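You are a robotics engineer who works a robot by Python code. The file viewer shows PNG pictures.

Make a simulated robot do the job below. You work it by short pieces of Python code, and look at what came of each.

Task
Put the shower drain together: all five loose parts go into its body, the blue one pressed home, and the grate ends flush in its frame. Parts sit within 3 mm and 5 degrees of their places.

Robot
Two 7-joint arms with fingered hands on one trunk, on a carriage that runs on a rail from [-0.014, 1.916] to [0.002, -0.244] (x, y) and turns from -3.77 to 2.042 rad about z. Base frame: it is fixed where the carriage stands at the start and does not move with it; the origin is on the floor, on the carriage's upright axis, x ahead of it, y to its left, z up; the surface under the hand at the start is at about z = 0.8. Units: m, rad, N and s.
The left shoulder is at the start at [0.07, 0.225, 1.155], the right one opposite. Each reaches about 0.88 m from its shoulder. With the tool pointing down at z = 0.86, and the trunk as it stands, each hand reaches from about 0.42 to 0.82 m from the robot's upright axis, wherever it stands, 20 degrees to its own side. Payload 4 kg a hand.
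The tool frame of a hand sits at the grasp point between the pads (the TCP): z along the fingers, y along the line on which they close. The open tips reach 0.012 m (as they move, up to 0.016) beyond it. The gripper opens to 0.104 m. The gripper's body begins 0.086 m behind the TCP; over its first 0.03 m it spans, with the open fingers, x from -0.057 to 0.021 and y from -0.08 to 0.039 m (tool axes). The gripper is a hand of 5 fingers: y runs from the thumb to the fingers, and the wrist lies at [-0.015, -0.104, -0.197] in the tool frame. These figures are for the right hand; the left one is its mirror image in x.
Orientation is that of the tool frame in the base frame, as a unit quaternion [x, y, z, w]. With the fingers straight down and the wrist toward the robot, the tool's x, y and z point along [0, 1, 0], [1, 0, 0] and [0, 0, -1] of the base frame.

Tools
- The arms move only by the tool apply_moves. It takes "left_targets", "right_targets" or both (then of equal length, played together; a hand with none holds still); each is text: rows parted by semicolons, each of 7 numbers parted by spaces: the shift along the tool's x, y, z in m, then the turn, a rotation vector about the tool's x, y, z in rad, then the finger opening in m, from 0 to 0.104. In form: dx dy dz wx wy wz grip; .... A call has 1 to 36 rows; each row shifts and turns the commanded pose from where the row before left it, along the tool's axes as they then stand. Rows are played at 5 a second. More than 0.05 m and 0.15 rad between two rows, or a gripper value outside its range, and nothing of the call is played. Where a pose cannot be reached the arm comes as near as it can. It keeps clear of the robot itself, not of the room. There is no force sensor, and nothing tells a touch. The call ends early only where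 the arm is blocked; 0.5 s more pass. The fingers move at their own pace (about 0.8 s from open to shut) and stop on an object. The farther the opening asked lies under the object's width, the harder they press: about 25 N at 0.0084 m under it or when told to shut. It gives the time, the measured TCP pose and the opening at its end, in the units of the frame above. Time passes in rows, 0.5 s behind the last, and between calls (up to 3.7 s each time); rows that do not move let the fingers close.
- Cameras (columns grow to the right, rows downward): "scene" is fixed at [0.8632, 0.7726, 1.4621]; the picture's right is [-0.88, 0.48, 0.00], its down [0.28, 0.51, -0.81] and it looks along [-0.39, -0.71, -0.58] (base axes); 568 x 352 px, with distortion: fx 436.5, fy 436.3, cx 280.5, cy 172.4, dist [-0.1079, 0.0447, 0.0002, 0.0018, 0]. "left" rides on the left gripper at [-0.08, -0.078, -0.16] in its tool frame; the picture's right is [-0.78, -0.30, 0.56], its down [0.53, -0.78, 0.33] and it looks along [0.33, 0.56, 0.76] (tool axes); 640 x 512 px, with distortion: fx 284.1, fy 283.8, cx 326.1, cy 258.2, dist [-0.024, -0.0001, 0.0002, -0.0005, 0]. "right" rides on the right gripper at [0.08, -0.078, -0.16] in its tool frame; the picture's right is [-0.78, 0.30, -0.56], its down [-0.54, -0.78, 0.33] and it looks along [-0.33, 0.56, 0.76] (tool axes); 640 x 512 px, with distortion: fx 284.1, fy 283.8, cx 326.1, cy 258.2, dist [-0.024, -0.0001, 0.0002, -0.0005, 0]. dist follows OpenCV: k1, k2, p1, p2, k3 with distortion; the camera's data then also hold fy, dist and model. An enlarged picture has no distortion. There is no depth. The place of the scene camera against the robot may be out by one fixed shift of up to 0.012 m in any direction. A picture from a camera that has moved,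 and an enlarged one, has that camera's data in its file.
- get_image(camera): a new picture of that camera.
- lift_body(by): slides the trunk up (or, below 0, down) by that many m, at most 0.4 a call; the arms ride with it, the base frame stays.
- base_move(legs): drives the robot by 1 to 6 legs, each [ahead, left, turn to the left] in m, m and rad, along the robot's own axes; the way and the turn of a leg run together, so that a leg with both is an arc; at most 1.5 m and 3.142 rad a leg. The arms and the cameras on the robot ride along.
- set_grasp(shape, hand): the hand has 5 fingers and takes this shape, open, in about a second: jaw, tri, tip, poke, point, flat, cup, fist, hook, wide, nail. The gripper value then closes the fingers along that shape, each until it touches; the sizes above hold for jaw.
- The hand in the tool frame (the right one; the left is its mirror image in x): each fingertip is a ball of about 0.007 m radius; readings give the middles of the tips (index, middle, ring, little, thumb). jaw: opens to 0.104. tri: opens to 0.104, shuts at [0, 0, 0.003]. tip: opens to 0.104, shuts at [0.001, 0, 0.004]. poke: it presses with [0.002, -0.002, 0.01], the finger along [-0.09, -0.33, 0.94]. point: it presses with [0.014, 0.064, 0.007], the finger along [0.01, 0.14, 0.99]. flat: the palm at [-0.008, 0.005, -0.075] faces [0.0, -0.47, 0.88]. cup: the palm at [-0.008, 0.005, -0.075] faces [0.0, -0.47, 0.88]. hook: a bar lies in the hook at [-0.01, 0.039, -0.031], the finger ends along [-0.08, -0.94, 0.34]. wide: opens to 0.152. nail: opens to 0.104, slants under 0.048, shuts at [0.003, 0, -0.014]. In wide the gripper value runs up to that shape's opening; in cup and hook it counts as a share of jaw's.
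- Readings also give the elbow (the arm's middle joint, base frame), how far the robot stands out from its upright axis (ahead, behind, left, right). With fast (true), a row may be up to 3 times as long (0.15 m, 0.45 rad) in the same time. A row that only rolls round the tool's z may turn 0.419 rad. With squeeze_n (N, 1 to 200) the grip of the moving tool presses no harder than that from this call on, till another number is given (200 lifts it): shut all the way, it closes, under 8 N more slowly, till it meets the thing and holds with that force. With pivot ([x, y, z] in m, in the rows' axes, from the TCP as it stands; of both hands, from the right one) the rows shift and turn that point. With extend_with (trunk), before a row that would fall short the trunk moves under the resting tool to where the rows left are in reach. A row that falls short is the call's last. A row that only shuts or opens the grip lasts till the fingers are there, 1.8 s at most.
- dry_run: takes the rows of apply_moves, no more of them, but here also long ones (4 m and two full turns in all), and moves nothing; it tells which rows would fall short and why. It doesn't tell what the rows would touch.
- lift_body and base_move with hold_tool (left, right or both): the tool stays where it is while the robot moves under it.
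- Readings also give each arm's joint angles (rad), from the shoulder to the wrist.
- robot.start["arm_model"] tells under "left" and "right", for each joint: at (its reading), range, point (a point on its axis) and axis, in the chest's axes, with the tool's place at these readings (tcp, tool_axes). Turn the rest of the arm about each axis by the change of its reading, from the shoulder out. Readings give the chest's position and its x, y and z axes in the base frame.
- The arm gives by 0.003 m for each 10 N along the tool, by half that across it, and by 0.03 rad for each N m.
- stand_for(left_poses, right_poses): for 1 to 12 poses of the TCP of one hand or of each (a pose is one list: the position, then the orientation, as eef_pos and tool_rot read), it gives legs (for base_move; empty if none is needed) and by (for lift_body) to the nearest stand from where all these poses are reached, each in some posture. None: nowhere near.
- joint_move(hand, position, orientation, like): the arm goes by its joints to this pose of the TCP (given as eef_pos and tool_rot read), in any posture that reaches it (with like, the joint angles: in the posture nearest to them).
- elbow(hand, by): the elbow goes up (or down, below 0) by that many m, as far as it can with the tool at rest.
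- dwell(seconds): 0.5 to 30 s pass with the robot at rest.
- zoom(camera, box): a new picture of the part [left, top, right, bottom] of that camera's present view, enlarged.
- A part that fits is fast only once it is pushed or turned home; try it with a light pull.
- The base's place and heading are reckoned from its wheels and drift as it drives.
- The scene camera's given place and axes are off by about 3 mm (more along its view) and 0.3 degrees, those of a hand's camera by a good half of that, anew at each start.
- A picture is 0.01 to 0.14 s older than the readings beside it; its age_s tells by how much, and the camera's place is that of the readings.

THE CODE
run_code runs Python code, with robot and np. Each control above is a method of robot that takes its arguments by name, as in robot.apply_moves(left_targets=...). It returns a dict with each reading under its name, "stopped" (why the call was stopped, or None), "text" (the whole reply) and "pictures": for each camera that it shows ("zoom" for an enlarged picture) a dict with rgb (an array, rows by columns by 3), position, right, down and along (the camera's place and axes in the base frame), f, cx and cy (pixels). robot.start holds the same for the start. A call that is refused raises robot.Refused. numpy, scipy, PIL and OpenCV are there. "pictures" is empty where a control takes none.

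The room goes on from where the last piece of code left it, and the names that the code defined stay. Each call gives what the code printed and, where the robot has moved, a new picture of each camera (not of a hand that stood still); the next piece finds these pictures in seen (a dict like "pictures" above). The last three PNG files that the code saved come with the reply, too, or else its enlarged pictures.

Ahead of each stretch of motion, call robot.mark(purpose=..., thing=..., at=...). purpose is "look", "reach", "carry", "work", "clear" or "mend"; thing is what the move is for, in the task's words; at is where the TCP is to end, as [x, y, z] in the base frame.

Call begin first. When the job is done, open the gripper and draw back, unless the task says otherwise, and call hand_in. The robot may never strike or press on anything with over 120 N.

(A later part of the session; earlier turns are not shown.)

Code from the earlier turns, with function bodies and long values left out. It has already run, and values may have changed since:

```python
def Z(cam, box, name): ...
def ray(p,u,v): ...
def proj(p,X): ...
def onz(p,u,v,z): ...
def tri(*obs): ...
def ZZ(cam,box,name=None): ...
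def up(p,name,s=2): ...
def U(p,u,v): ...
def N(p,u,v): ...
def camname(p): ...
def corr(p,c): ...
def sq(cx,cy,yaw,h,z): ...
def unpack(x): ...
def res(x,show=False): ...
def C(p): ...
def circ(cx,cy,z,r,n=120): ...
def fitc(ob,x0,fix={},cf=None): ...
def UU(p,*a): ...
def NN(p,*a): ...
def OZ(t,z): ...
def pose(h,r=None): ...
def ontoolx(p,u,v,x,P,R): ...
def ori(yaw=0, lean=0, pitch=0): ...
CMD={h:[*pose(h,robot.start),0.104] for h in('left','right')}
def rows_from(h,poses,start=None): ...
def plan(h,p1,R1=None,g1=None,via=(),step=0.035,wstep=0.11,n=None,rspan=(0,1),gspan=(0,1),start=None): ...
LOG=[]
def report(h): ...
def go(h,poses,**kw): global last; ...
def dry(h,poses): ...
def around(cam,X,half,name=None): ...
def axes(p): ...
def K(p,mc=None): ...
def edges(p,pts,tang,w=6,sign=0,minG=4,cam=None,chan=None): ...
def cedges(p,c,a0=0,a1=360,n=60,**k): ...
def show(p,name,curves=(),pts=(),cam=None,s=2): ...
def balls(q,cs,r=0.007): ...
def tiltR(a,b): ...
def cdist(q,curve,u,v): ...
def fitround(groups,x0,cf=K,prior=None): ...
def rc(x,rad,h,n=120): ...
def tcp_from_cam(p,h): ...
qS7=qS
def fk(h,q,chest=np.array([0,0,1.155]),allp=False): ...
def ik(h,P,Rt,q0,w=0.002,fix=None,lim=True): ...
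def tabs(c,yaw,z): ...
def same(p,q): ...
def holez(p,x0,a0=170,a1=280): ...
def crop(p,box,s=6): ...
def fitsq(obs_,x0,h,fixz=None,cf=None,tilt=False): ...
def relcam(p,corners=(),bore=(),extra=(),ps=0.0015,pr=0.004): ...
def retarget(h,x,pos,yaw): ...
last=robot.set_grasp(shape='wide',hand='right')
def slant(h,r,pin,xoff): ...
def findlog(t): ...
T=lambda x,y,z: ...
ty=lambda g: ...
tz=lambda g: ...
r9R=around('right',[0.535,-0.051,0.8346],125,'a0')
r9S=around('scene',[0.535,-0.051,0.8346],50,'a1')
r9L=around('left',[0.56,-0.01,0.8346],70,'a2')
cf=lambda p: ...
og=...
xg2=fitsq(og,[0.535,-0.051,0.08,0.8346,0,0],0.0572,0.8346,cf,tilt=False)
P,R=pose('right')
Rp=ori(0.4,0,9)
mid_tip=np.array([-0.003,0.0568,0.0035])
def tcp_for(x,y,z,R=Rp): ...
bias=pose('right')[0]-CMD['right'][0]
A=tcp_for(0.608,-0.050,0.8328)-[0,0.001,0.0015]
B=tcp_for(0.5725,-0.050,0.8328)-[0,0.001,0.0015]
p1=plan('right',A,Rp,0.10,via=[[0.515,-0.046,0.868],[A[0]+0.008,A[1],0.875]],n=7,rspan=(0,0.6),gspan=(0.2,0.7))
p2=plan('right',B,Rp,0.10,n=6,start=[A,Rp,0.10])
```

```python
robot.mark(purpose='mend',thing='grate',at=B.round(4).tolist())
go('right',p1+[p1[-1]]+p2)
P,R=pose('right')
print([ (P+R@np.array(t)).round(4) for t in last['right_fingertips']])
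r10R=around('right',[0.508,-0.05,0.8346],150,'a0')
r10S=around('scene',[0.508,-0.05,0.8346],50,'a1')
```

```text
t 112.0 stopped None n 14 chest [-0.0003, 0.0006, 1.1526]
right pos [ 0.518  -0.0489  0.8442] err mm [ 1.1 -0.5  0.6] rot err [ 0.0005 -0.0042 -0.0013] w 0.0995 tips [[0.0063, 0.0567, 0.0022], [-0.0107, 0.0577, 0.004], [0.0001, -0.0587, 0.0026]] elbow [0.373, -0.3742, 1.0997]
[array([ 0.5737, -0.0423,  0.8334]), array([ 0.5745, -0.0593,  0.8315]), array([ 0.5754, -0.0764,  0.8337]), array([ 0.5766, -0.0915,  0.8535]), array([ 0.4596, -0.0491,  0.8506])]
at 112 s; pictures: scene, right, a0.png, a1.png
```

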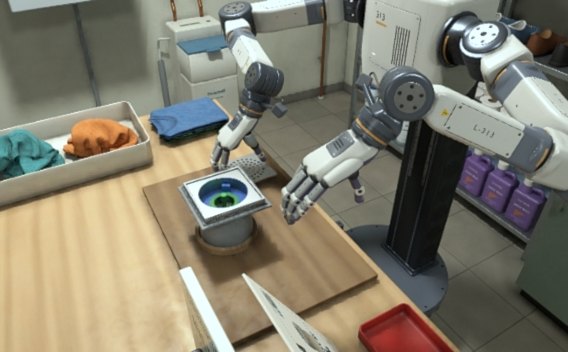

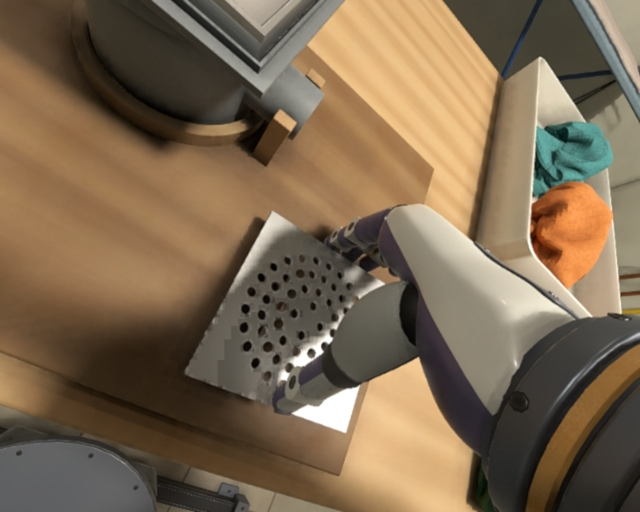

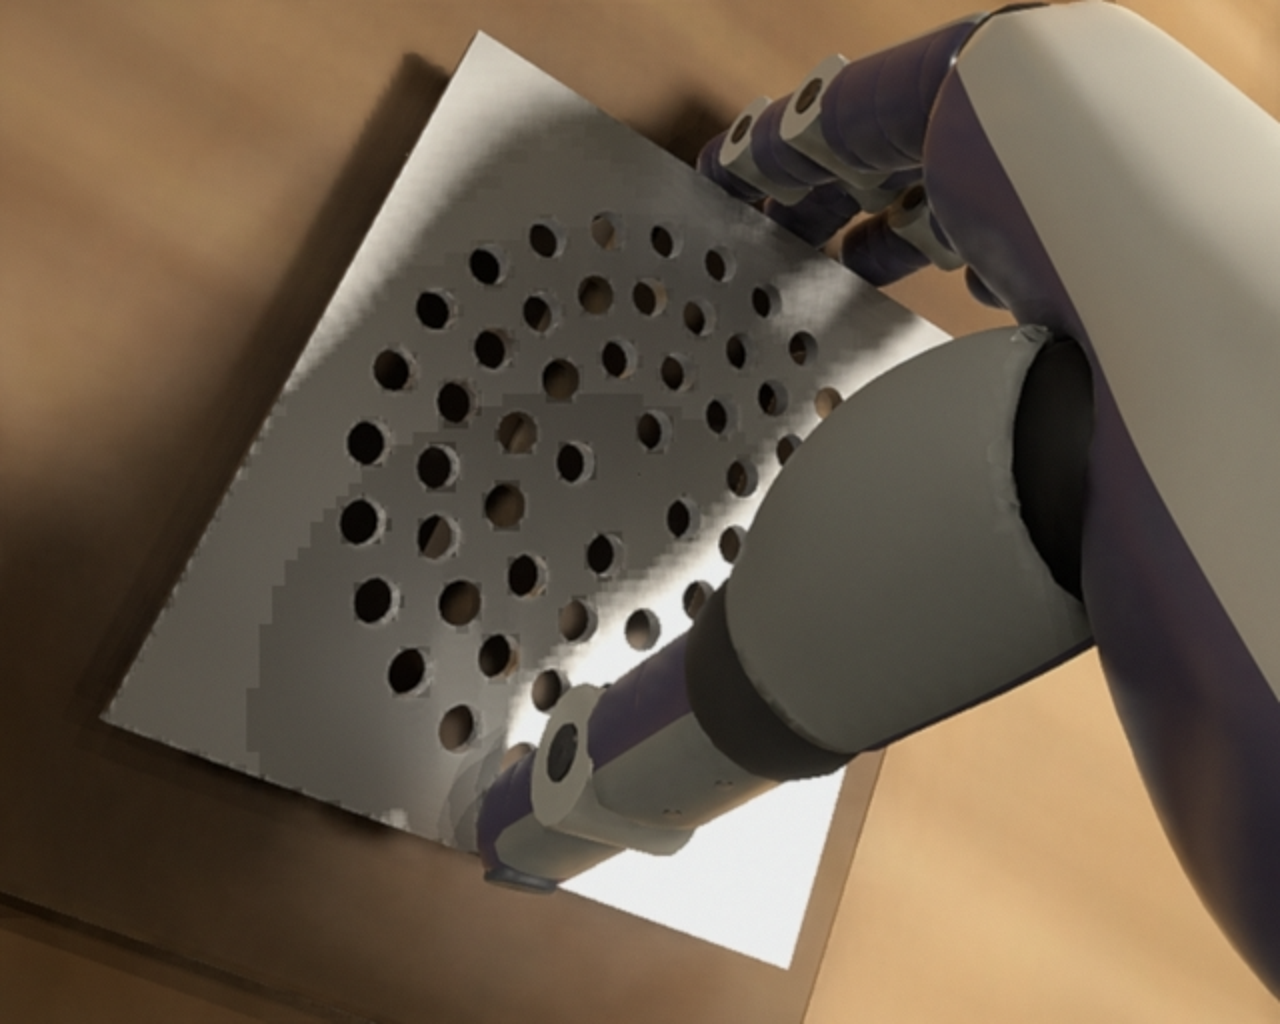

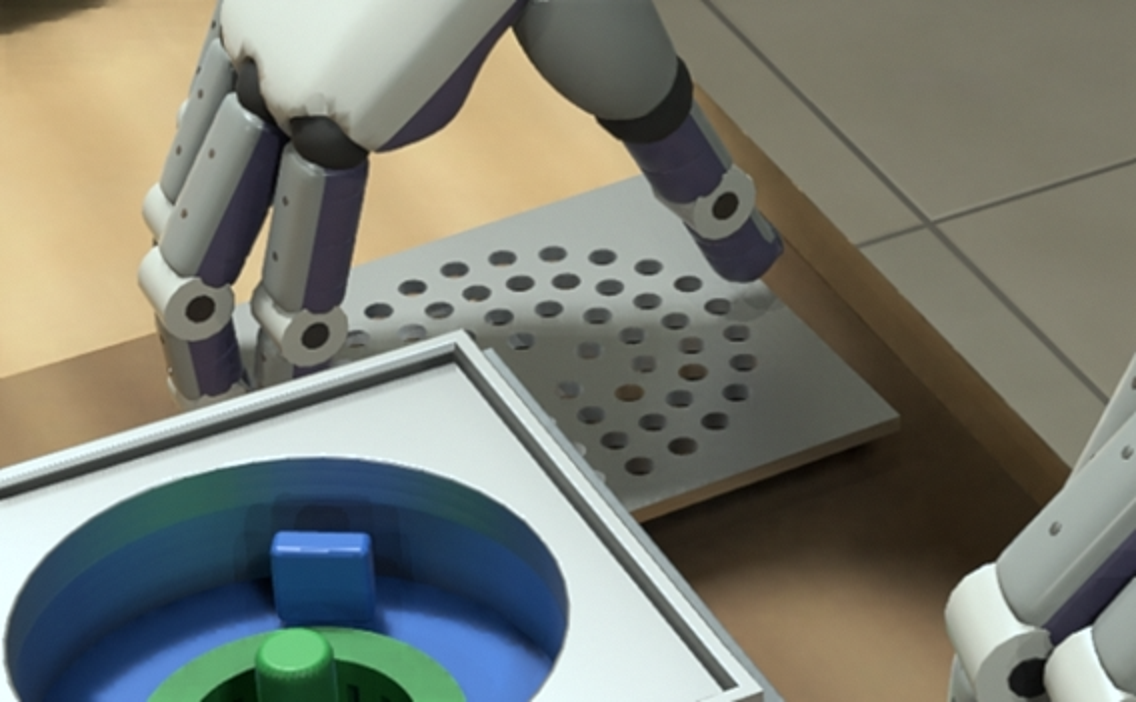

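```python
og=[(3,0,0,U(r10R,480,30)),(2,0,0,U(r10R,101,717)),(1,0,0,U(r10R,789,969)),(2,0,0,U(r10S,899,418))]
xg2=fitsq(og,[0.51,-0.051,0.05,0.8346,0,0],0.0572,0.8346,cf,tilt=False)
xg=fitsq(og,[0.51,-0.051,0.05,0.8346,0,0],0.0572,None,cf,tilt=True)
print(sq(xg2[0],xg2[1],xg2[2],0.0572,0.8346))
for i,_,_,(p,u,v) in og: print(i,p['cam'],onz(cf(p),u,v,0.8346))
# earlier readings in shape tip
for r in LOG:
    for h in('left','right'):
        if r.get(h+'_shape')=='tip': print(r['time_s'],h,r[h+'_gripper_width'],r[h+'_fingertips'])
```

```text
0.0134, 0.0024]]
14.4 left 0.0092 [[-0.0031, 0.0091, 0.0046], [0.0093, -0.0024, -0.0593], [0.0254, -0.0046, -0.0646], [0.037, -0.0046, -0.071], [-0.0022, -0.0134, 0.0024]]
18.5 left 0.0339 [[-0.0004, 0.0239, 0.0043], [0.0071, -0.0038, -0.0467], [0.0251, -0.0074, -0.0554], [0.0364, -0.0083, -0.0624], [-0.0003, -0.0244, 0.0031]]
26.6 left 0.0339 [[-0.0004, 0.0239, 0.0043], [0.0071, -0.0038, -0.0467], [0.0251, -0.0074, -0.0554], [0.0364, -0.0083, -0.0624], [-0.0003, -0.0244, 0.0031]]
26.6 right 0.0941 [[0.0004, 0.0563, 0.0037], [-0.0087, -0.0039, -0.0471], [-0.0252, -0.0071, -0.0558], [-0.037, -0.0074, -0.0609], [-0.0006, -0.0572, 0.0022]]
27.9 left 0.0339 [[-0.0004, 0.0239, 0.0043], [0.0071, -0.0038, -0.0467], [0.0251, -0.0074, -0.0554], [0.0364, -0.0083, -0.0624], [-0.0003, -0.0244, 0.0031]]
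27.9 right 0.0852 [[0.0005, 0.0437, 0.005], [-0.0086, -0.0027, -0.0521], [-0.0248, -0.0065, -0.0597], [-0.0358, -0.008, -0.0658], [0.0, -0.0469, 0.0042]]
29.3 left 0.0339 [[-0.0004, 0.0239, 0.0043], [0.0071, -0.0038, -0.0467], [0.0251, -0.0074, -0.0554], [0.0364, -0.0083, -0.0624], [-0.0003, -0.0244, 0.0031]]
29.3 right 0.0835 [[-0.0003, 0.0448, 0.0057], [-0.009, -0.0016, -0.0586], [-0.0244, -0.004, -0.0658], [-0.0365, -0.0049, -0.0701], [-0.0003, -0.0459, 0.0042]]
32.6 left 0.0339 [[-0.0004, 0.0239, 0.0043], [0.0071, -0.0038, -0.0467], [0.0251, -0.0074, -0.0554], [0.0364, -0.0083, -0.0624], [-0.0003, -0.0244, 0.0031]]
32.6 right 0.0831 [[-0.0003, 0.0448, 0.0057], [-0.009, -0.0016, -0.0586], [-0.0244, -0.004, -0.0658], [-0.0365, -0.0049, -0.0701], [0.0013, -0.0461, 0.0034]]
34.2 left 0.0339 [[-0.0004, 0.0239, 0.0043], [0.0071, -0.0038, -0.0467], [0.0251, -0.0074, -0.0554], [0.0364, -0.0083, -0.0624], [-0.0003, -0.0244, 0.0031]]
34.2 right 0.0826 [[-0.0003, 0.0448, 0.0057], [-0.009, -0.0016, -0.0586], [-0.0244, -0.004, -0.0658], [-0.0365, -0.0049, -0.0701], [0.0013, -0.0461, 0.0034]]
34.7 left 0.0339 [[-0.0004, 0.0239, 0.0043], [0.0071, -0.0038, -0.0467], [0.0251, -0.0074, -0.0554], [0.0364, -0.0083, -0.0624], [-0.0003, -0.0244, 0.0031]]
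34.7 right 0.0858 [[0.0011, 0.0472, 0.005], [-0.009, -0.0016, -0.0586], [-0.0244, -0.004, -0.0658], [-0.0365, -0.0049, -0.0701], [0.0013, -0.0478, 0.0044]]
35.9 left 0.0339 [[-0.0004, 0.0239, 0.0043], [0.0071, -0.0038, -0.0467], [0.0251, -0.0074, -0.0554], [0.0364, -0.0083, -0.0624], [-0.0003, -0.0244, 0.0031]]
35.9 right 0.0958 [[0.0002, 0.0504, 0.0055], [-0.0088, -0.0035, -0.057], [-0.0249, -0.0051, -0.0648], [-0.0367, -0.0071, -0.0682], [0.0008, -0.0537, 0.0038]]
38.9 left 0.0339 [[-0.0004, 0.0239, 0.0043], [0.0071, -0.0038, -0.0467], [0.0251, -0.0074, -0.0554], [0.0364, -0.0083, -0.0624], [-0.0003, -0.0244, 0.0031]]
38.9 right 0.0604 [[-0.0003, 0.0372, 0.0036], [-0.0089, -0.0039, -0.0465], [-0.025, -0.0071, -0.0551], [-0.0359, -0.0081, -0.0621], [0.001, -0.0392, 0.0035]]
39.8 left 0.0339 [[-0.0004, 0.0239, 0.0043], [0.0071, -0.0038, -0.0467], [0.0251, -0.0074, -0.0554], [0.0364, -0.0083, -0.0624], [-0.0003, -0.0244, 0.0031]]
39.8 right 0.0595 [[-0.0003, 0.0372, 0.0036], [-0.0089, -0.0039, -0.0465], [-0.025, -0.0071, -0.0551], [-0.0359, -0.0081, -0.0621], [-0.0015, -0.039, 0.0022]]
42.5 left 0.0339 [[-0.0004, 0.0239, 0.0043], [0.0071, -0.0038, -0.0467], [0.0251, -0.0074, -0.0554], [0.0364, -0.0083, -0.0624], [-0.0003, -0.0244, 0.0031]]
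42.5 right 0.0238 [[0.0, 0.0184, 0.005], [-0.0087, -0.0035, -0.0479], [-0.025, -0.0069, -0.056], [-0.0359, -0.0077, -0.0632], [0.0001, -0.0196, 0.0031]]
45.0 left 0.0339 [[-0.0004, 0.0239, 0.0043], [0.0071, -0.0038, -0.0467], [0.0251, -0.0074, -0.0554], [0.0364, -0.0083, -0.0624], [-0.0003, -0.0244, 0.0031]]
45.0 right 0.0131 [[0.0006, 0.0119, 0.0045], [-0.009, -0.0032, -0.0504], [-0.0245, -0.0076, -0.0585], [-0.0363, -0.0079, -0.0653], [0.0002, -0.0164, 0.0033]]
45.9 left 0.0339 [[-0.0004, 0.0239, 0.0043], [0.0071, -0.0038, -0.0467], [0.0251, -0.0074, -0.0554], [0.0364, -0.0083, -0.0624], [-0.0003, -0.0244, 0.0031]]
45.9 right 0.0122 [[0.0006, 0.0119, 0.0045], [-0.0075, -0.0047, -0.0536], [-0.0249, -0.0057, -0.0596], [-0.0366, -0.0069, -0.0663], [0.0002, -0.0164, 0.0033]]
49.0 left 0.0339 [[-0.0004, 0.0239, 0.0043], [0.0071, -0.0038, -0.0467], [0.0251, -0.0074, -0.0554], [0.0364, -0.0083, -0.0624], [-0.0003, -0.0244, 0.0031]]
49.0 right 0.0599 [[0.0003, 0.0367, 0.004], [-0.0083, -0.0041, -0.0466], [-0.0253, -0.0074, -0.0549], [-0.037, -0.0085, -0.0621], [0.0006, -0.0377, 0.003]]
51.0 left 0.0338 [[-0.0004, 0.0239, 0.0043], [0.0071, -0.0038, -0.0467], [0.0251, -0.0074, -0.0554], [0.0364, -0.0083, -0.0624], [-0.0001, -0.0245, 0.003]]
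51.0 right 0.0599 [[0.0003, 0.0367, 0.004], [-0.0083, -0.0041, -0.0466], [-0.0253, -0.0074, -0.0549], [-0.037, -0.0085, -0.0621], [0.0007, -0.0377, 0.0026]]
53.7 left 0.0067 [[-0.0008, 0.0107, 0.004], [0.0085, -0.0027, -0.0524], [0.0247, -0.0077, -0.0616], [0.0359, -0.0075, -0.0671], [0.0, -0.0124, 0.003]]
53.7 right 0.0599 [[0.0003, 0.0367, 0.004], [-0.0083, -0.0041, -0.0466], [-0.0253, -0.0074, -0.0549], [-0.037, -0.0085, -0.0621], [0.0007, -0.0377, 0.0026]]
54.9 left 0.0066 [[-0.0008, 0.0107, 0.004], [0.008, -0.0022, -0.0579], [0.0251, -0.0038, -0.0652], [0.036, -0.0056, -0.0696], [0.0, -0.0124, 0.003]]
54.9 right 0.0599 [[0.0003, 0.0367, 0.004], [-0.0083, -0.0041, -0.0466], [-0.0253, -0.0074, -0.0549], [-0.037, -0.0085, -0.0621], [0.0007, -0.0377, 0.0026]]
57.9 left 0.0083 [[-0.0008, 0.0107, 0.004], [0.008, -0.0022, -0.0579], [0.0251, -0.0038, -0.0652], [0.036, -0.0056, -0.0696], [-0.0019, -0.0122, 0.0034]]
57.9 right 0.0599 [[0.0003, 0.0367, 0.004], [-0.0083, -0.0041, -0.0466], [-0.0253, -0.0074, -0.0549], [-0.037, -0.0085, -0.0621], [0.0007, -0.0377, 0.0026]]
59.6 left 0.0084 [[-0.0008, 0.0107, 0.004], [0.008, -0.0022, -0.0579], [0.0251, -0.0038, -0.0652], [0.036, -0.0056, -0.0696], [-0.0019, -0.0122, 0.0034]]
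59.6 right 0.0599 [[0.0003, 0.0367, 0.004], [-0.0083, -0.0041, -0.0466], [-0.0253, -0.0074, -0.0549], [-0.037, -0.0085, -0.0621], [0.0007, -0.0377, 0.0026]]
64.0 left 0.093 [[0.0002, 0.0544, 0.004], [0.009, -0.0043, -0.0475], [0.0252, -0.0069, -0.0549], [0.0366, -0.0081, -0.062], [-0.0004, -0.0592, 0.0008]]
64.0 right 0.0599 [[0.0003, 0.0367, 0.004], [-0.0083, -0.0041, -0.0466], [-0.0253, -0.0074, -0.0549], [-0.037, -0.0085, -0.0621], [0.0007, -0.0377, 0.0026]]
66.5 right 0.0599 [[0.0003, 0.0367, 0.004], [-0.0083, -0.0041, -0.0466], [-0.0253, -0.0074, -0.0549], [-0.037, -0.0085, -0.0621], [0.0007, -0.0377, 0.0026]]
69.0 right 0.0599 [[0.0003, 0.0367, 0.004], [-0.0083, -0.0041, -0.0466], [-0.0253, -0.0074, -0.0549], [-0.037, -0.0085, -0.0621], [0.0007, -0.0377, 0.0026]]
70.3 right 0.0599 [[0.0003, 0.0367, 0.004], [-0.0083, -0.0041, -0.0466], [-0.0253, -0.0074, -0.0549], [-0.037, -0.0085, -0.0621], [0.0007, -0.0377, 0.0026]]
75.5 right 0.0599 [[0.0003, 0.0367, 0.004], [-0.0083, -0.0041, -0.0466], [-0.0253, -0.0074, -0.0549], [-0.037, -0.0085, -0.0621], [0.0007, -0.0377, 0.0026]]
76.9 right 0.0599 [[0.0003, 0.0367, 0.004], [-0.0083, -0.0041, -0.0466], [-0.0253, -0.0074, -0.0549], [-0.037, -0.0085, -0.0621], [0.0007, -0.0377, 0.0026]]
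78.4 right 0.0599 [[0.0003, 0.0367, 0.004], [-0.0083, -0.0041, -0.0466], [-0.0253, -0.0074, -0.0549], [-0.037, -0.0085, -0.0621], [0.0007, -0.0377, 0.0026]]
83.3 right 0.0599 [[0.0003, 0.0367, 0.004], [-0.0083, -0.0041, -0.0466], [-0.0253, -0.0074, -0.0549], [-0.037, -0.0085, -0.0621], [0.0007, -0.0377, 0.0026]]
85.2 right 0.0599 [[0.0003, 0.0367, 0.004], [-0.0083, -0.0041, -0.0466], [-0.0253, -0.0074, -0.0549], [-0.037, -0.0085, -0.0621], [0.0007, -0.0377, 0.0026]]
86.3 right 0.0599 [[0.0003, 0.0367, 0.004], [-0.0083, -0.0041, -0.0466], [-0.0253, -0.0074, -0.0549], [-0.037, -0.0085, -0.0621], [0.0007, -0.0377, 0.0026]]
87.9 right 0.0599 [[0.0003, 0.0367, 0.004], [-0.0083, -0.0041, -0.0466], [-0.0253, -0.0074, -0.0549], [-0.037, -0.0085, -0.0621], [0.0007, -0.0377, 0.0026]]
90.6 right 0.0599 [[0.0003, 0.0367, 0.004], [-0.0083, -0.0041, -0.0466], [-0.0253, -0.0074, -0.0549], [-0.037, -0.0085, -0.0621], [0.0007, -0.0377, 0.0026]]
at 112 s; pictures: none, as the robot has not moved
```

```python
xg2=fitsq(og,[0.51,-0.051,0.05,0.8346,0,0],0.0572,0.8346,cf,tilt=False)
xg=fitsq(og,[0.51,-0.051,0.05,0.8346,0,0],0.0572,None,cf,tilt=True)
print(sq(xg2[0],xg2[1],xg2[2],0.0572,0.8346))
for i,_,_,(p,u,v) in og: print(i,p['cam'],onz(cf(p),u,v,0.8346))
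print(robot.start['arm_model']['right'])
```

```text
sq [ 0.5088 -0.0483  0.0468  0.8346  0.      0.    ] yaw deg 2.68 tilt [0. 0.] rms 1.4
sq [ 0.5088 -0.0482  0.048   0.8352 -0.0179 -0.0111] yaw deg 2.75 tilt [-1.02 -0.64] rms 0.97
[[ 0.5686 -0.1028  0.8346]
 [ 0.4544 -0.1081  0.8346]
 [ 0.449   0.0061  0.8346]
 [ 0.5633  0.0115  0.8346]]
3 right [0.5633 0.0117 0.8346]
2 right [0.4488 0.0063 0.8346]
1 right [ 0.4543 -0.109   0.8346]
2 scene [0.4507 0.007  0.8346]
{'at': [1.56591, 0.60842, -1.17007, 1.7181, -2.08672, 1.63502, -2.1574], 'range': [[-1.15192, 2.96706], [-0.40143, 2.56563], [-2.56563, 2.56563], [0.03491, 2.51327], [-2.86234, 2.86234], [-2.00713, 2.00713], [-3.00197, 3.00197]], 'point': [[0.07, -0.155, 0.0], [0.07, -0.225, 0.0], [0.1537, -0.2833, -0.0004], [0.3595, -0.4042, 0.0064], [0.4185, -0.3282, 0.0468], [0.506, -0.1473, 0.1303], [0.539, -0.1473, 0.0864]], 'axis': [[0.0, -1.0, 0.0], [-0.0048, 0.0, -1.0], [0.8205, -0.5716, -0.004], [-0.2185, -0.3201, 0.9219], [0.402, 0.8313, 0.3839], [-0.6656, 0.5532, -0.5009], [0.6016, 0.0007, -0.7988]], 'slides': [False, False, False, False, False, False, False], 'tcp': [0.6103, -0.1322, -0.067], 'tool_axes': [[-0.0007, 1.0, 0.0003], [1.0, 0.0007, -0.0003], [-0.0003, 0.0003, -1.0]]}
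at 112 s; pictures: none, as the robot has not moved
```

```python
def go2(pl,pr,**kw):
    global last
    assert len(pl)==len(pr)
    r=robot.apply_moves(left_targets=rows_from('left',pl),right_targets=rows_from('right',pr),**kw)
    last=r;LOG.append(r)
    for h,p in(('left',pl),('right',pr)): CMD[h]=[np.array(p[-1][0]),p[-1][1],p[-1][2]]
    print('t',r['time_s'],'stopped',r['stopped'],'n',len(pl),'chest',r['chest position']);report('left');report('right')
    if r['stopped']: print(r['text'])
    return r
def dry2(pl,pr):
    print(robot.dry_run(left_targets=rows_from('left',pl),right_targets=rows_from('right',pr))['text'])
def tipsW(h):
    P,R=pose(h);return np.array([P+R@np.array(last[h+'_fingertips'][i]) for i in(0,4)])
GC=np.array([0.5088,-0.0485]);GY=2.7;G=0.06
def hold(h,c,yaw,d,z,g=G):
    s=1 if h=='left' else -1;a=np.radians(yaw)
    return (np.array([c[0]-s*d*np.sin(a),c[1]+s*d*np.cos(a),z]),ori(yaw,-s*25),g)
seqs={h:[hold(h,GC,GY,0.080,0.875),hold(h,GC,GY,0.076,0.832),hold(h,GC,GY,0.062,0.832),hold(h,GC,GY,0.062,0.96),hold(h,[0.6338,0.1219],0.36,0.062,0.96),hold(h,[0.6338,0.1219],0.36,0.062,0.94),hold(h,[0.6338,0.1219],0.36,0.08,0.94),hold(h,[0.6,0.1219],0.36,0.12,1.0)] for h in('left','right')}
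dry2(seqs['left'],seqs['right'])
for h in('left','right'):
    q=np.array(last[h+'_joint angles'])
    for p,Rr,g in seqs[h]:
        q,e=ik(h,p,Rr,q);print(h,p.round(3),q.round(2),round(e,4),'cam',(p+Rr@np.array([0.08 if h=='right' else -0.08,-0.078,-0.16])).round(3),'elbow',fk(h,q,allp=True)[2][3].round(2))
```

```text
every row is in reach
left fingertips at the last pose, as now bent (base frame): [[0.662, 0.237, 1.002], [0.662, 0.252, 0.993], [0.663, 0.268, 0.99], [0.659, 0.291, 1.001], [0.538, 0.242, 1.0]]
right fingertips at the last pose, as now bent (base frame): [[0.658, 0.009, 1.001], [0.66, -0.006, 0.993], [0.66, -0.022, 0.988], [0.658, -0.044, 0.999], [0.543, 0.003, 0.999]]
left [0.505 0.031 0.875] [ 0.64  0.53 -0.86  2.12  0.46 -1.4   1.27] 0.0 cam [0.427 0.023 1.054] elbow [0.26 0.38 0.92]
left [0.505 0.027 0.832] [ 0.57  0.53 -0.9   2.06  0.38 -1.29  1.27] 0.0 cam [0.428 0.019 1.011] elbow [0.24 0.38 0.91]
left [0.506 0.013 0.832] [ 0.58  0.49 -0.91  2.04  0.36 -1.31  1.28] 0.0 cam [0.428 0.005 1.011] elbow [0.25 0.37 0.9 ]
left [0.506 0.013 0.96 ] [ 0.82  0.43 -0.8   2.15  0.58 -1.63  1.3 ] 0.0 cam [0.428 0.005 1.139] elbow [0.31 0.35 0.95]
left [0.633 0.184 0.96 ] [ 0.83  0.66 -0.54  1.72  0.94 -1.33  0.74] 0.0 cam [0.555 0.179 1.139] elbow [0.28 0.43 0.98]
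left [0.633 0.184 0.94 ] [ 0.79  0.66 -0.54  1.71  0.92 -1.29  0.73] 0.0 cam [0.555 0.179 1.119] elbow [0.28 0.43 0.97]
left [0.633 0.202 0.94 ] [ 0.78  0.69 -0.52  1.7   0.96 -1.28  0.7 ] 0.0 cam [0.555 0.197 1.119] elbow [0.27 0.43 0.98]
left [0.599 0.242 1.   ] [ 0.81  0.82 -0.42  1.81  1.1  -1.39  0.71] 0.0 cam [0.521 0.237 1.179] elbow [0.25 0.47 1.  ]
right [ 0.513 -0.128  0.875] [ 1.27  1.02 -1.58  2.11  0.78 -0.82  1.45] 0.0 cam [ 0.434 -0.127  1.054] elbow [ 0.26 -0.5   1.1 ]
right [ 0.512 -0.124  0.832] [ 1.18  0.99 -1.6   2.06  0.66 -0.76  1.5 ] 0.0 cam [ 0.434 -0.123  1.011] elbow [ 0.26 -0.5   1.08]
right [ 0.512 -0.11   0.832] [ 1.17  0.95 -1.59  2.06  0.63 -0.8   1.53] 0.0 cam [ 0.434 -0.109  1.011] elbow [ 0.27 -0.49  1.07]
right [ 0.512 -0.11   0.96 ] [ 1.42  1.   -1.47  2.17  0.99 -0.99  1.42] 0.0 cam [ 0.434 -0.109  1.139] elbow [ 0.27 -0.5   1.13]
right [0.634 0.06  0.96 ] [ 1.46  0.36 -1.49  1.56  0.95 -1.03  1.47] 0.0 cam [0.556 0.064 1.139] elbow [ 0.39 -0.33  1.12]
right [0.634 0.06  0.94 ] [ 1.43  0.36 -1.51  1.55  0.91 -1.01  1.48] 0.0 cam [0.556 0.064 1.119] elbow [ 0.39 -0.33  1.11]
right [0.634 0.042 0.94 ] [ 1.43  0.41 -1.51  1.58  0.92 -1.    1.46] 0.0 cam [0.556 0.046 1.119] elbow [ 0.39 -0.34  1.11]
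right [0.601 0.002 1.   ] [ 1.52  0.56 -1.45  1.78  1.02 -1.1   1.47] 0.0 cam [0.523 0.006 1.179] elbow [ 0.37 -0.39  1.14]
at 112 s; pictures: scene
```

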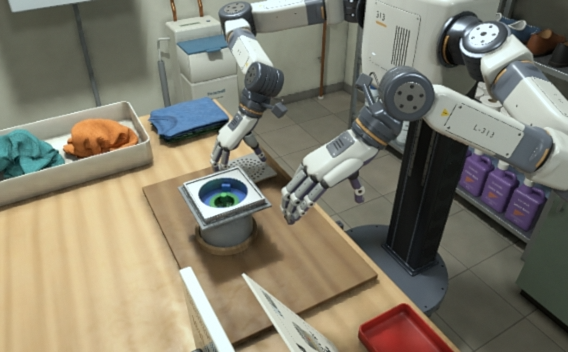

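```python
def handpts(h,g):
    s=-1 if h=='left' else 1
    pts=[(0,g/2+0.014,0.004),(0,g/2+0.007,0.011),(0,-g/2-0.015,0.004),(0,-g/2-0.008,0.011),(0.005,g/2+0.026,-0.03),(0.024,0.041,-0.07),(-0.058,0.041,-0.03),(-0.02,0.041,-0.012),(-0.058,0.039,-0.116),(0.021,0.039,-0.116),(-0.058,-0.068,-0.1)]
    return np.array([(s*a,b,c) for a,b,c in pts])
def clr(h,poses,lo=(0.562,0.05,0.80),hi=(0.706,0.194,0.9305)):
    out=[]
    for p,Rr,g in poses:
        W=handpts(h,g)@Rr.T+p;d=np.maximum(np.maximum(np.array(lo)-W,W-np.array(hi)),0);out.append(np.linalg.norm(d,axis=1).min())
    return (np.array(out)*1000).round(0)
HL=hold('left',GC-[0.004,0],GY,0.080,0.872);HR=hold('right',GC,GY,0.080,0.872,0.10)
robot.mark(purpose='reach',thing='grate',at=hold('left',GC,GY,0.062,0.832)[0].round(4).tolist())
last=robot.set_grasp(shape='tip',hand='left');CMD['left'][2]=0.104
pl=plan('left',HL[0],HL[1],G,via=[[0.49,0.16,1.0],[0.492,0.03,0.95]],n=13,gspan=(0,0.4),rspan=(0,0.85))
pr=plan('right',HR[0],HR[1],0.10,via=[[0.526,-0.048,0.885],[0.52,-0.09,0.895]],n=13,rspan=(0.2,1))
print(clr('left',pl));print(clr('right',pr))
for q,Q,g in pr[:6]: print(q.round(4),(q+Q@np.array([-0.011,0.057,0.004])).round(4),(q+Q@np.array([-0.028,0.058,0.0])).round(4))
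print(max(np.linalg.norm(pl[i+1][0]-pl[i][0]) for i in range(12)))
assert clr('left',pl).min()>=8
go2(pl,pr)
```

```text
[121. 108.  88.  65.  52.  48.  42.  34.  24.  19.   9.  10.  10.]
[ 74.  74.  76.  82.  94. 108. 123. 138. 149. 159. 166. 170. 171.]
[ 0.5173 -0.0484  0.8453] [ 0.573  -0.059   0.8324] [ 0.5748 -0.076   0.8362]
[ 0.5183 -0.0487  0.8503] [ 0.5741 -0.0593  0.8374] [ 0.5758 -0.0763  0.8412]
[ 0.5198 -0.0504  0.8584] [ 0.5755 -0.061   0.8456] [ 0.5773 -0.078   0.8494]
[ 0.5211 -0.055   0.8683] [ 0.5769 -0.0653  0.8556] [ 0.5786 -0.0824  0.859 ]
[ 0.5215 -0.0626  0.8763] [ 0.5776 -0.0721  0.864 ] [ 0.5793 -0.0894  0.8665]
[ 0.5211 -0.0723  0.8814] [ 0.5774 -0.0811  0.8697] [ 0.579  -0.0985  0.8712]
0.03533710626025568
t 115.9 stopped None n 13 chest [0.0009, 0.0005, 1.1559]
left pos [0.5008 0.032  0.8709] err mm [-0.2  0.6 -1.1] rot err [ 0.0003 -0.0031  0.0042] w 0.0585 tips [[-0.0003, 0.037, 0.0038], [0.0092, -0.0037, -0.0468], [0.0001, -0.0381, 0.0032]] elbow [0.2684, 0.4008, 0.9448]
right pos [ 0.5129 -0.1274  0.8736] err mm [0.3 1.  1.6] rot err [-0.0058  0.0014 -0.0019] w 0.0996 tips [[0.006, 0.0564, 0.0028], [-0.0107, 0.0578, 0.0046], [0.0001, -0.0587, 0.0026]] elbow [0.2555, -0.502, 1.0891]
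at 116 s; pictures: scene, right, left
```

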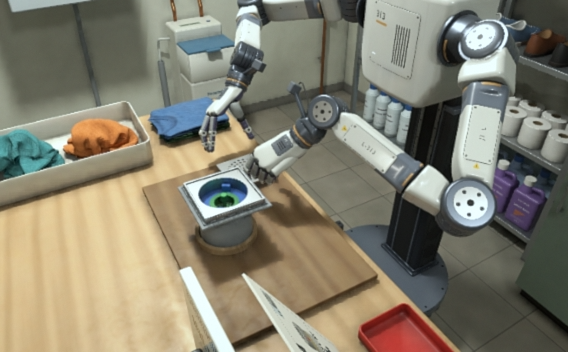

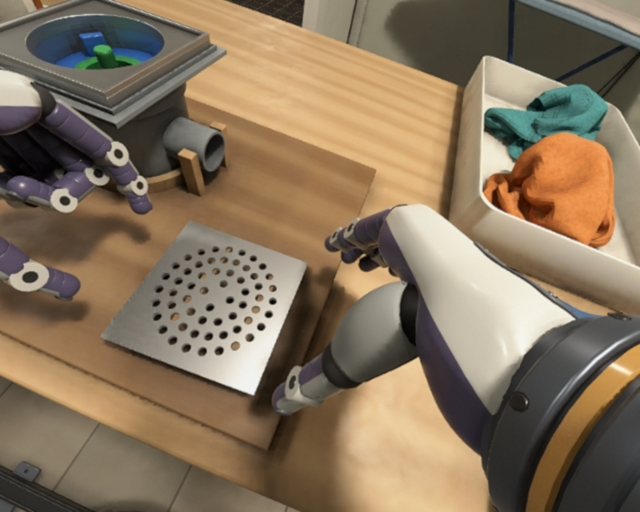

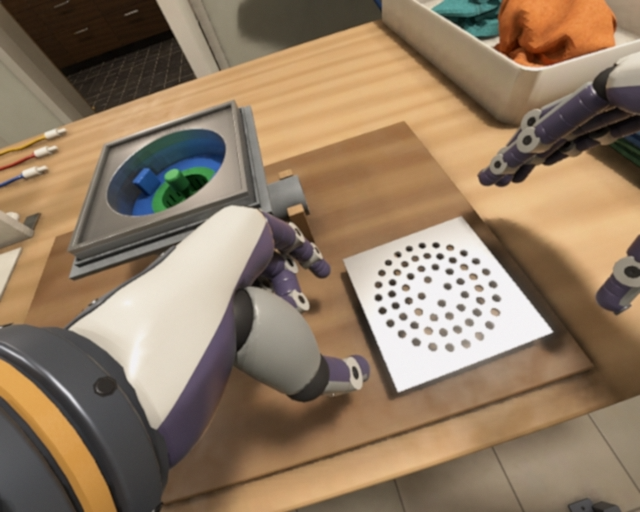

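```python
last=robot.set_grasp(shape='tip',hand='right');CMD['right'][2]=0.104;LOG.append(last)
report('left');report('right')
r11R=around('right',[0.509,-0.0485,0.8346],125,'a0')
r11L=around('left',[0.509,-0.0485,0.8346],125,'a1')
r11S=around('scene',[0.53,0.0,0.86],70,'a2')
```

```text
left pos [0.5007 0.032  0.8712] err mm [-0.3  0.6 -0.8] rot err [ 0.0003 -0.0031  0.0042] w 0.0585 tips [[-0.0003, 0.037, 0.0038], [0.0092, -0.0037, -0.0468], [0.0001, -0.0381, 0.0032]] elbow [0.2684, 0.4008, 0.9448]
right pos [ 0.5128 -0.1277  0.8735] err mm [0.2 0.7 1.5] rot err [-0.0044  0.0028 -0.0016] w 0.0944 tips [[0.0006, 0.0547, 0.0031], [-0.0089, -0.0037, -0.0411], [0.0005, -0.059, 0.0019]] elbow [0.2555, -0.502, 1.0891]
at 118 s; pictures: scene, right, a0.png, a1.png, a2.png
```

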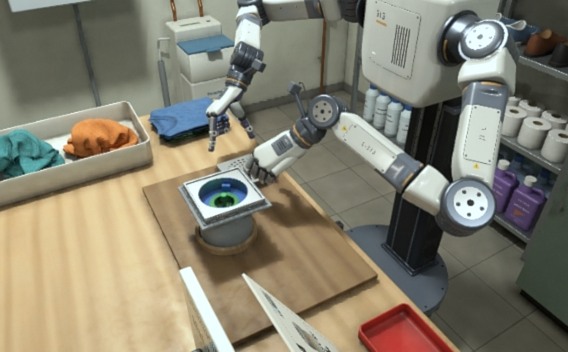

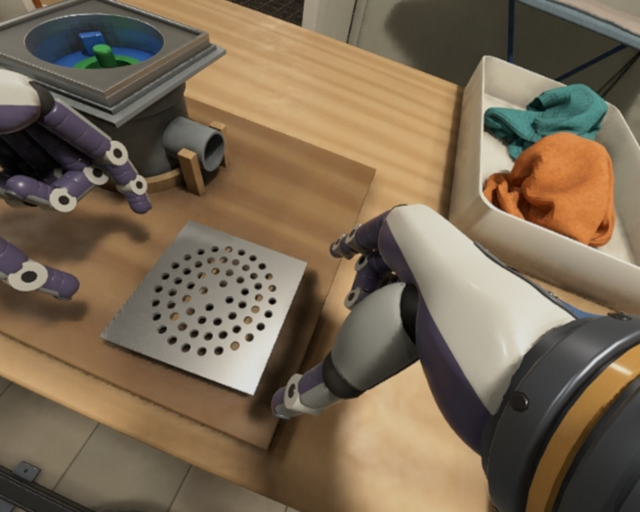

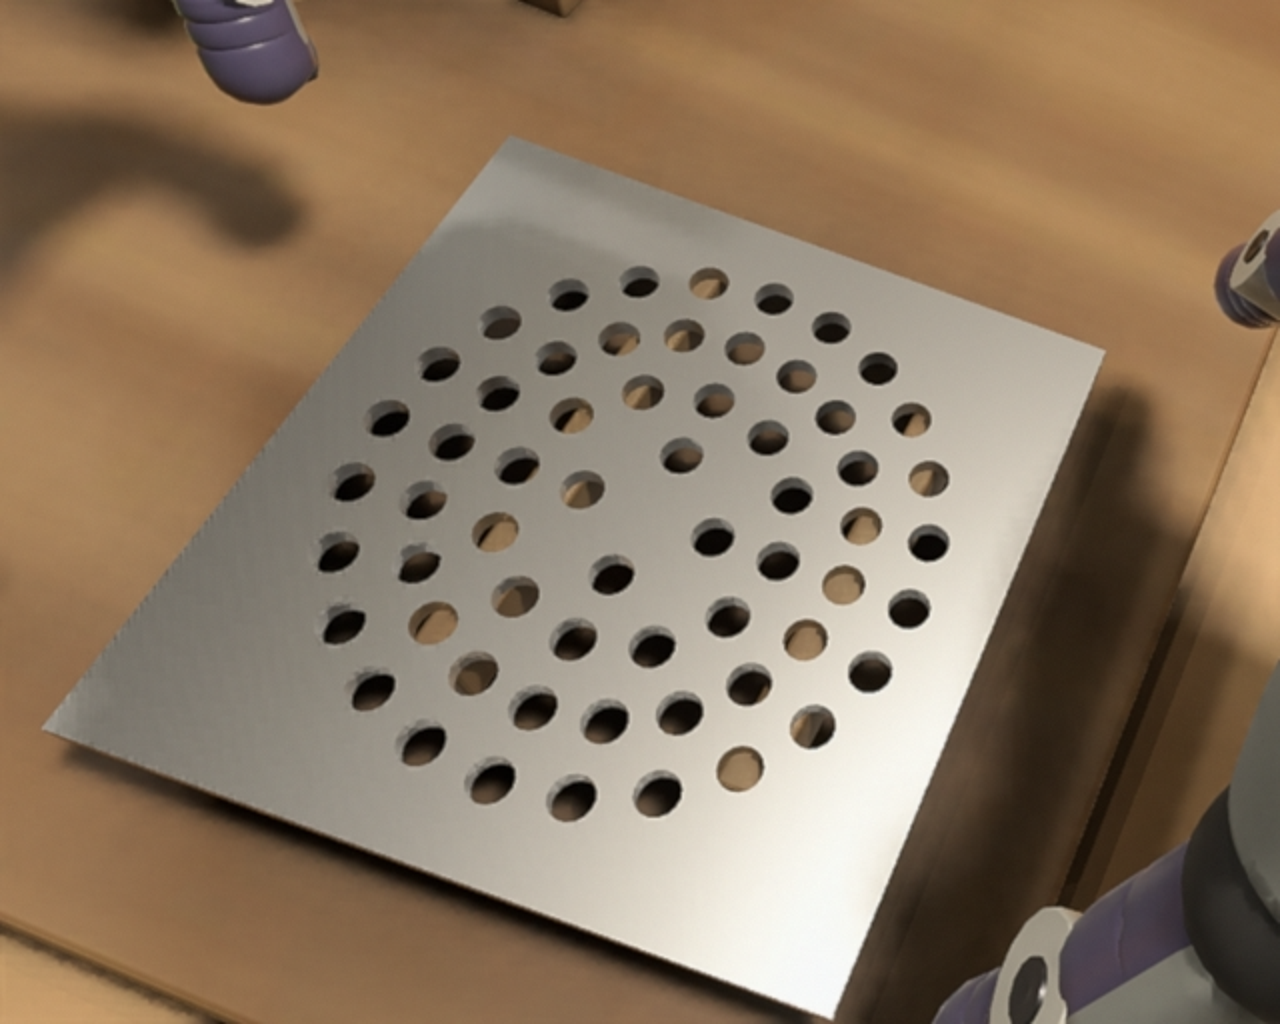

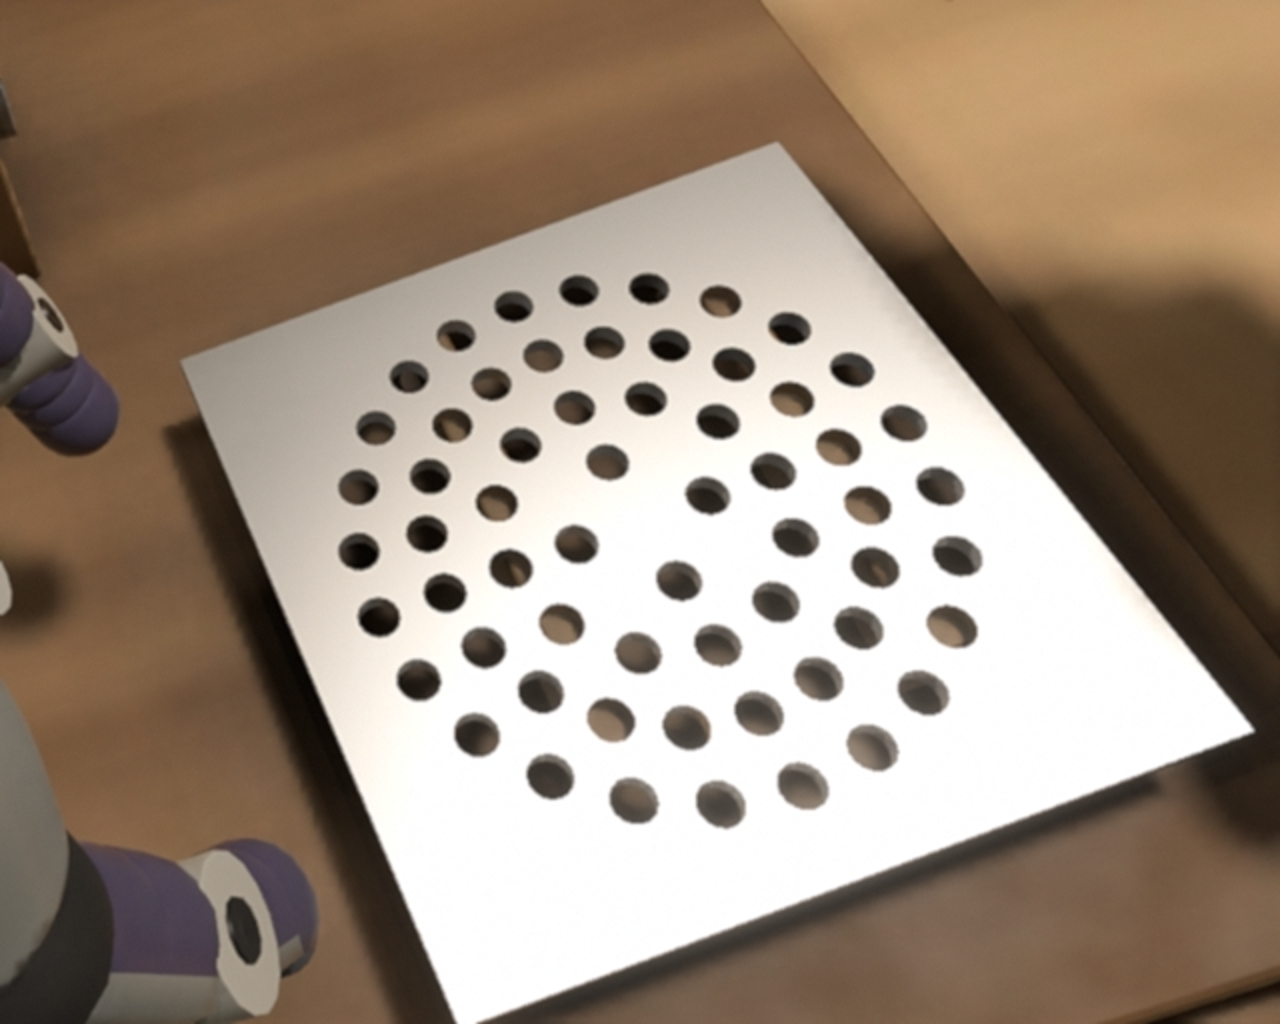

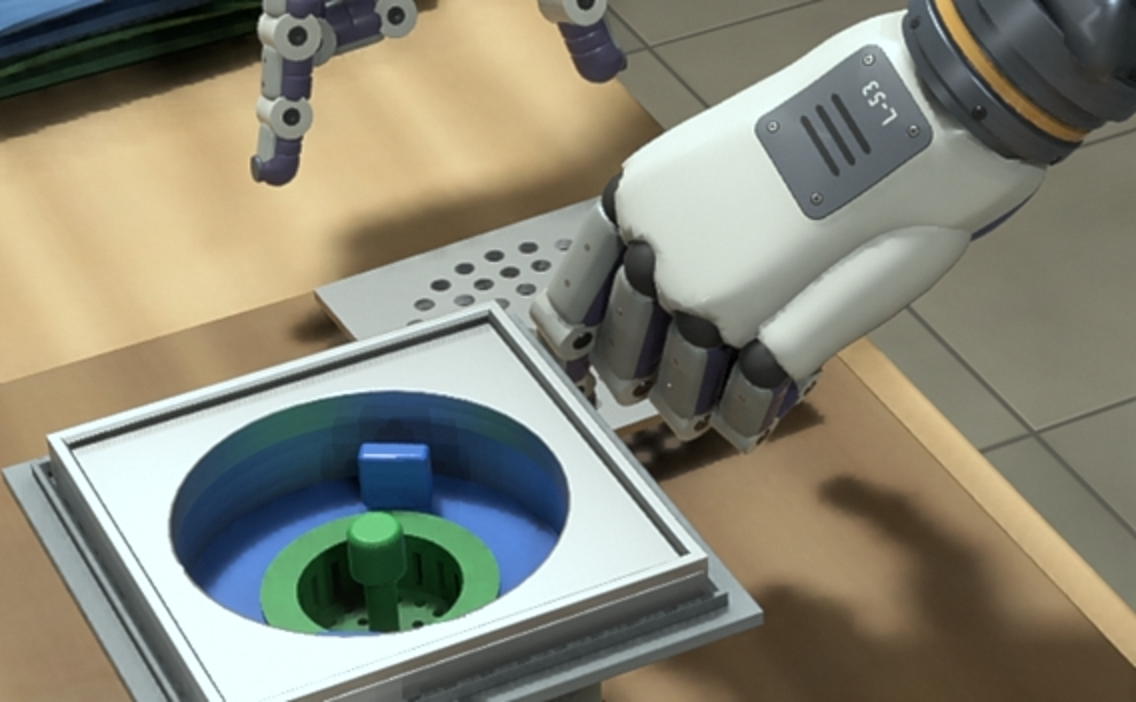

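```python
oR=[(3,0,0,U(r11R,510,136)),(0,0,0,U(r11R,1106,351)),(2,0,0,U(r11R,42,728)),(1,0,0,U(r11R,833,1020))]
oL=[(3,0,0,U(r11L,181,361)),(0,0,0,U(r11L,779,142)),(1,0,0,U(r11L,1255,731))]
x0=[0.509,-0.0485,0.05,0.8346,0,0]
print('R');fitsq(oR,x0,0.0572,None,cf)
print('L');fitsq(oL,x0,0.0572,None,cf)
print('both');xg=fitsq(oR+oL,x0,0.0572,None,cf)
fitsq(oR+oL,x0,0.0572,None,cf,tilt=True)
# the left index tip as the right camera sees it
T=tipsW('left');print(T)
print((proj(K(r11R),T[0])+.5)*2, (proj(K(r11L),T)+.5)*2)
print(last['left_fingertips'])
P,R=pose('left');print([(P+R@np.array(t)).round(4) for t in last['left_fingertips']])
```

```text
R
sq [ 0.5072 -0.0496  0.0519  0.8351  0.      0.    ] yaw deg 2.97 tilt [0. 0.] rms 0.32
L
sq [ 0.507  -0.048   0.0498  0.8357  0.      0.    ] yaw deg 2.85 tilt [0. 0.] rms 0.05
both
sq [ 0.5074 -0.0491  0.0521  0.8343  0.      0.    ] yaw deg 2.98 tilt [0. 0.] rms 1.14
sq [ 0.5074 -0.0492  0.0531  0.8343  0.0062 -0.0056] yaw deg 3.05 tilt [ 0.35 -0.32] rms 1.01
[[0.5378 0.032  0.868 ]
 [0.4627 0.0288 0.8681]]
[[242.1038  51.0037]] [[ 68.9973 413.8786]
 [239.7036 911.4573]]
[[-0.0003, 0.037, 0.0038], [0.0092, -0.0037, -0.0468], [0.0248, -0.007, -0.0552], [0.0371, -0.0079, -0.0621], [0.0001, -0.0381, 0.0032]]
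[array([0.5378, 0.032 , 0.868 ]), array([0.4954, 0.0599, 0.9097]), array([0.4912, 0.0774, 0.9107]), array([0.4896, 0.0914, 0.9118]), array([0.4627, 0.0288, 0.8681])]
at 118 s; pictures: none, as the robot has not moved
```

```python
GC=np.array([0.5073,-0.0488]);GY=2.95
aL=hold('left',GC,GY,0.0725,0.8330);aR=hold('right',GC,GY,0.0725,0.8312)
pl=plan('left',aL[0]-[0,0.0005,0],aL[1],G,via=[[aL[0][0]-0.001,0.030,0.84]],n=6)
pr=plan('right',aR[0]-[0,0.0005,0],aR[1],G,via=[[aR[0][0],-0.128,0.84]],n=6,gspan=(0,0.3))
go2(pl,pr)
def edgegap(c=None,yaw=None):
    c=GC if c is None else c;a=np.radians(GY if yaw is None else yaw);M=np.array([[np.cos(a),np.sin(a)],[-np.sin(a),np.cos(a)]])
    for h in('left','right'):
        T=tipsW(h);L=(T[:,:2]-c)@M.T;print(h,'along',L[:,0].round(4),'across',L[:,1].round(4),'z',T[:,2].round(4))
edgegap()
r12R=around('right',[0.509,-0.0485,0.8346],170,'a0')
r12L=around('left',[0.509,-0.0485,0.8346],170,'a1')
```

```text
t 122.1 stopped None n 6 chest [0.0002, 0.0001, 1.1546]
left pos [0.5037 0.0224 0.8326] err mm [ 0.1 -0.7 -0.4] rot err [ 0.0003 -0.0031 -0.0001] w 0.0585 tips [[-0.0003, 0.037, 0.0038], [0.0092, -0.0037, -0.0468], [0.0001, -0.0381, 0.0032]] elbow [0.2624, 0.3972, 0.9352]
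right pos [ 0.5104 -0.1205  0.8325] err mm [-0.6  1.2  1.3] rot err [0.0014 0.0014 0.001 ] w 0.0571 tips [[0.0, 0.0367, 0.0038], [-0.009, -0.0039, -0.0473], [0.0001, -0.0382, 0.003]] elbow [0.2551, -0.4972, 1.0686]
left along [ 0.0371 -0.038 ] across [0.0694 0.07  ] z [0.8294 0.8295]
right along [ 0.0361 -0.0388] across [-0.0701 -0.0704] z [0.829  0.8299]
at 122 s; pictures: scene, right, left, a0.png, a1.png
```

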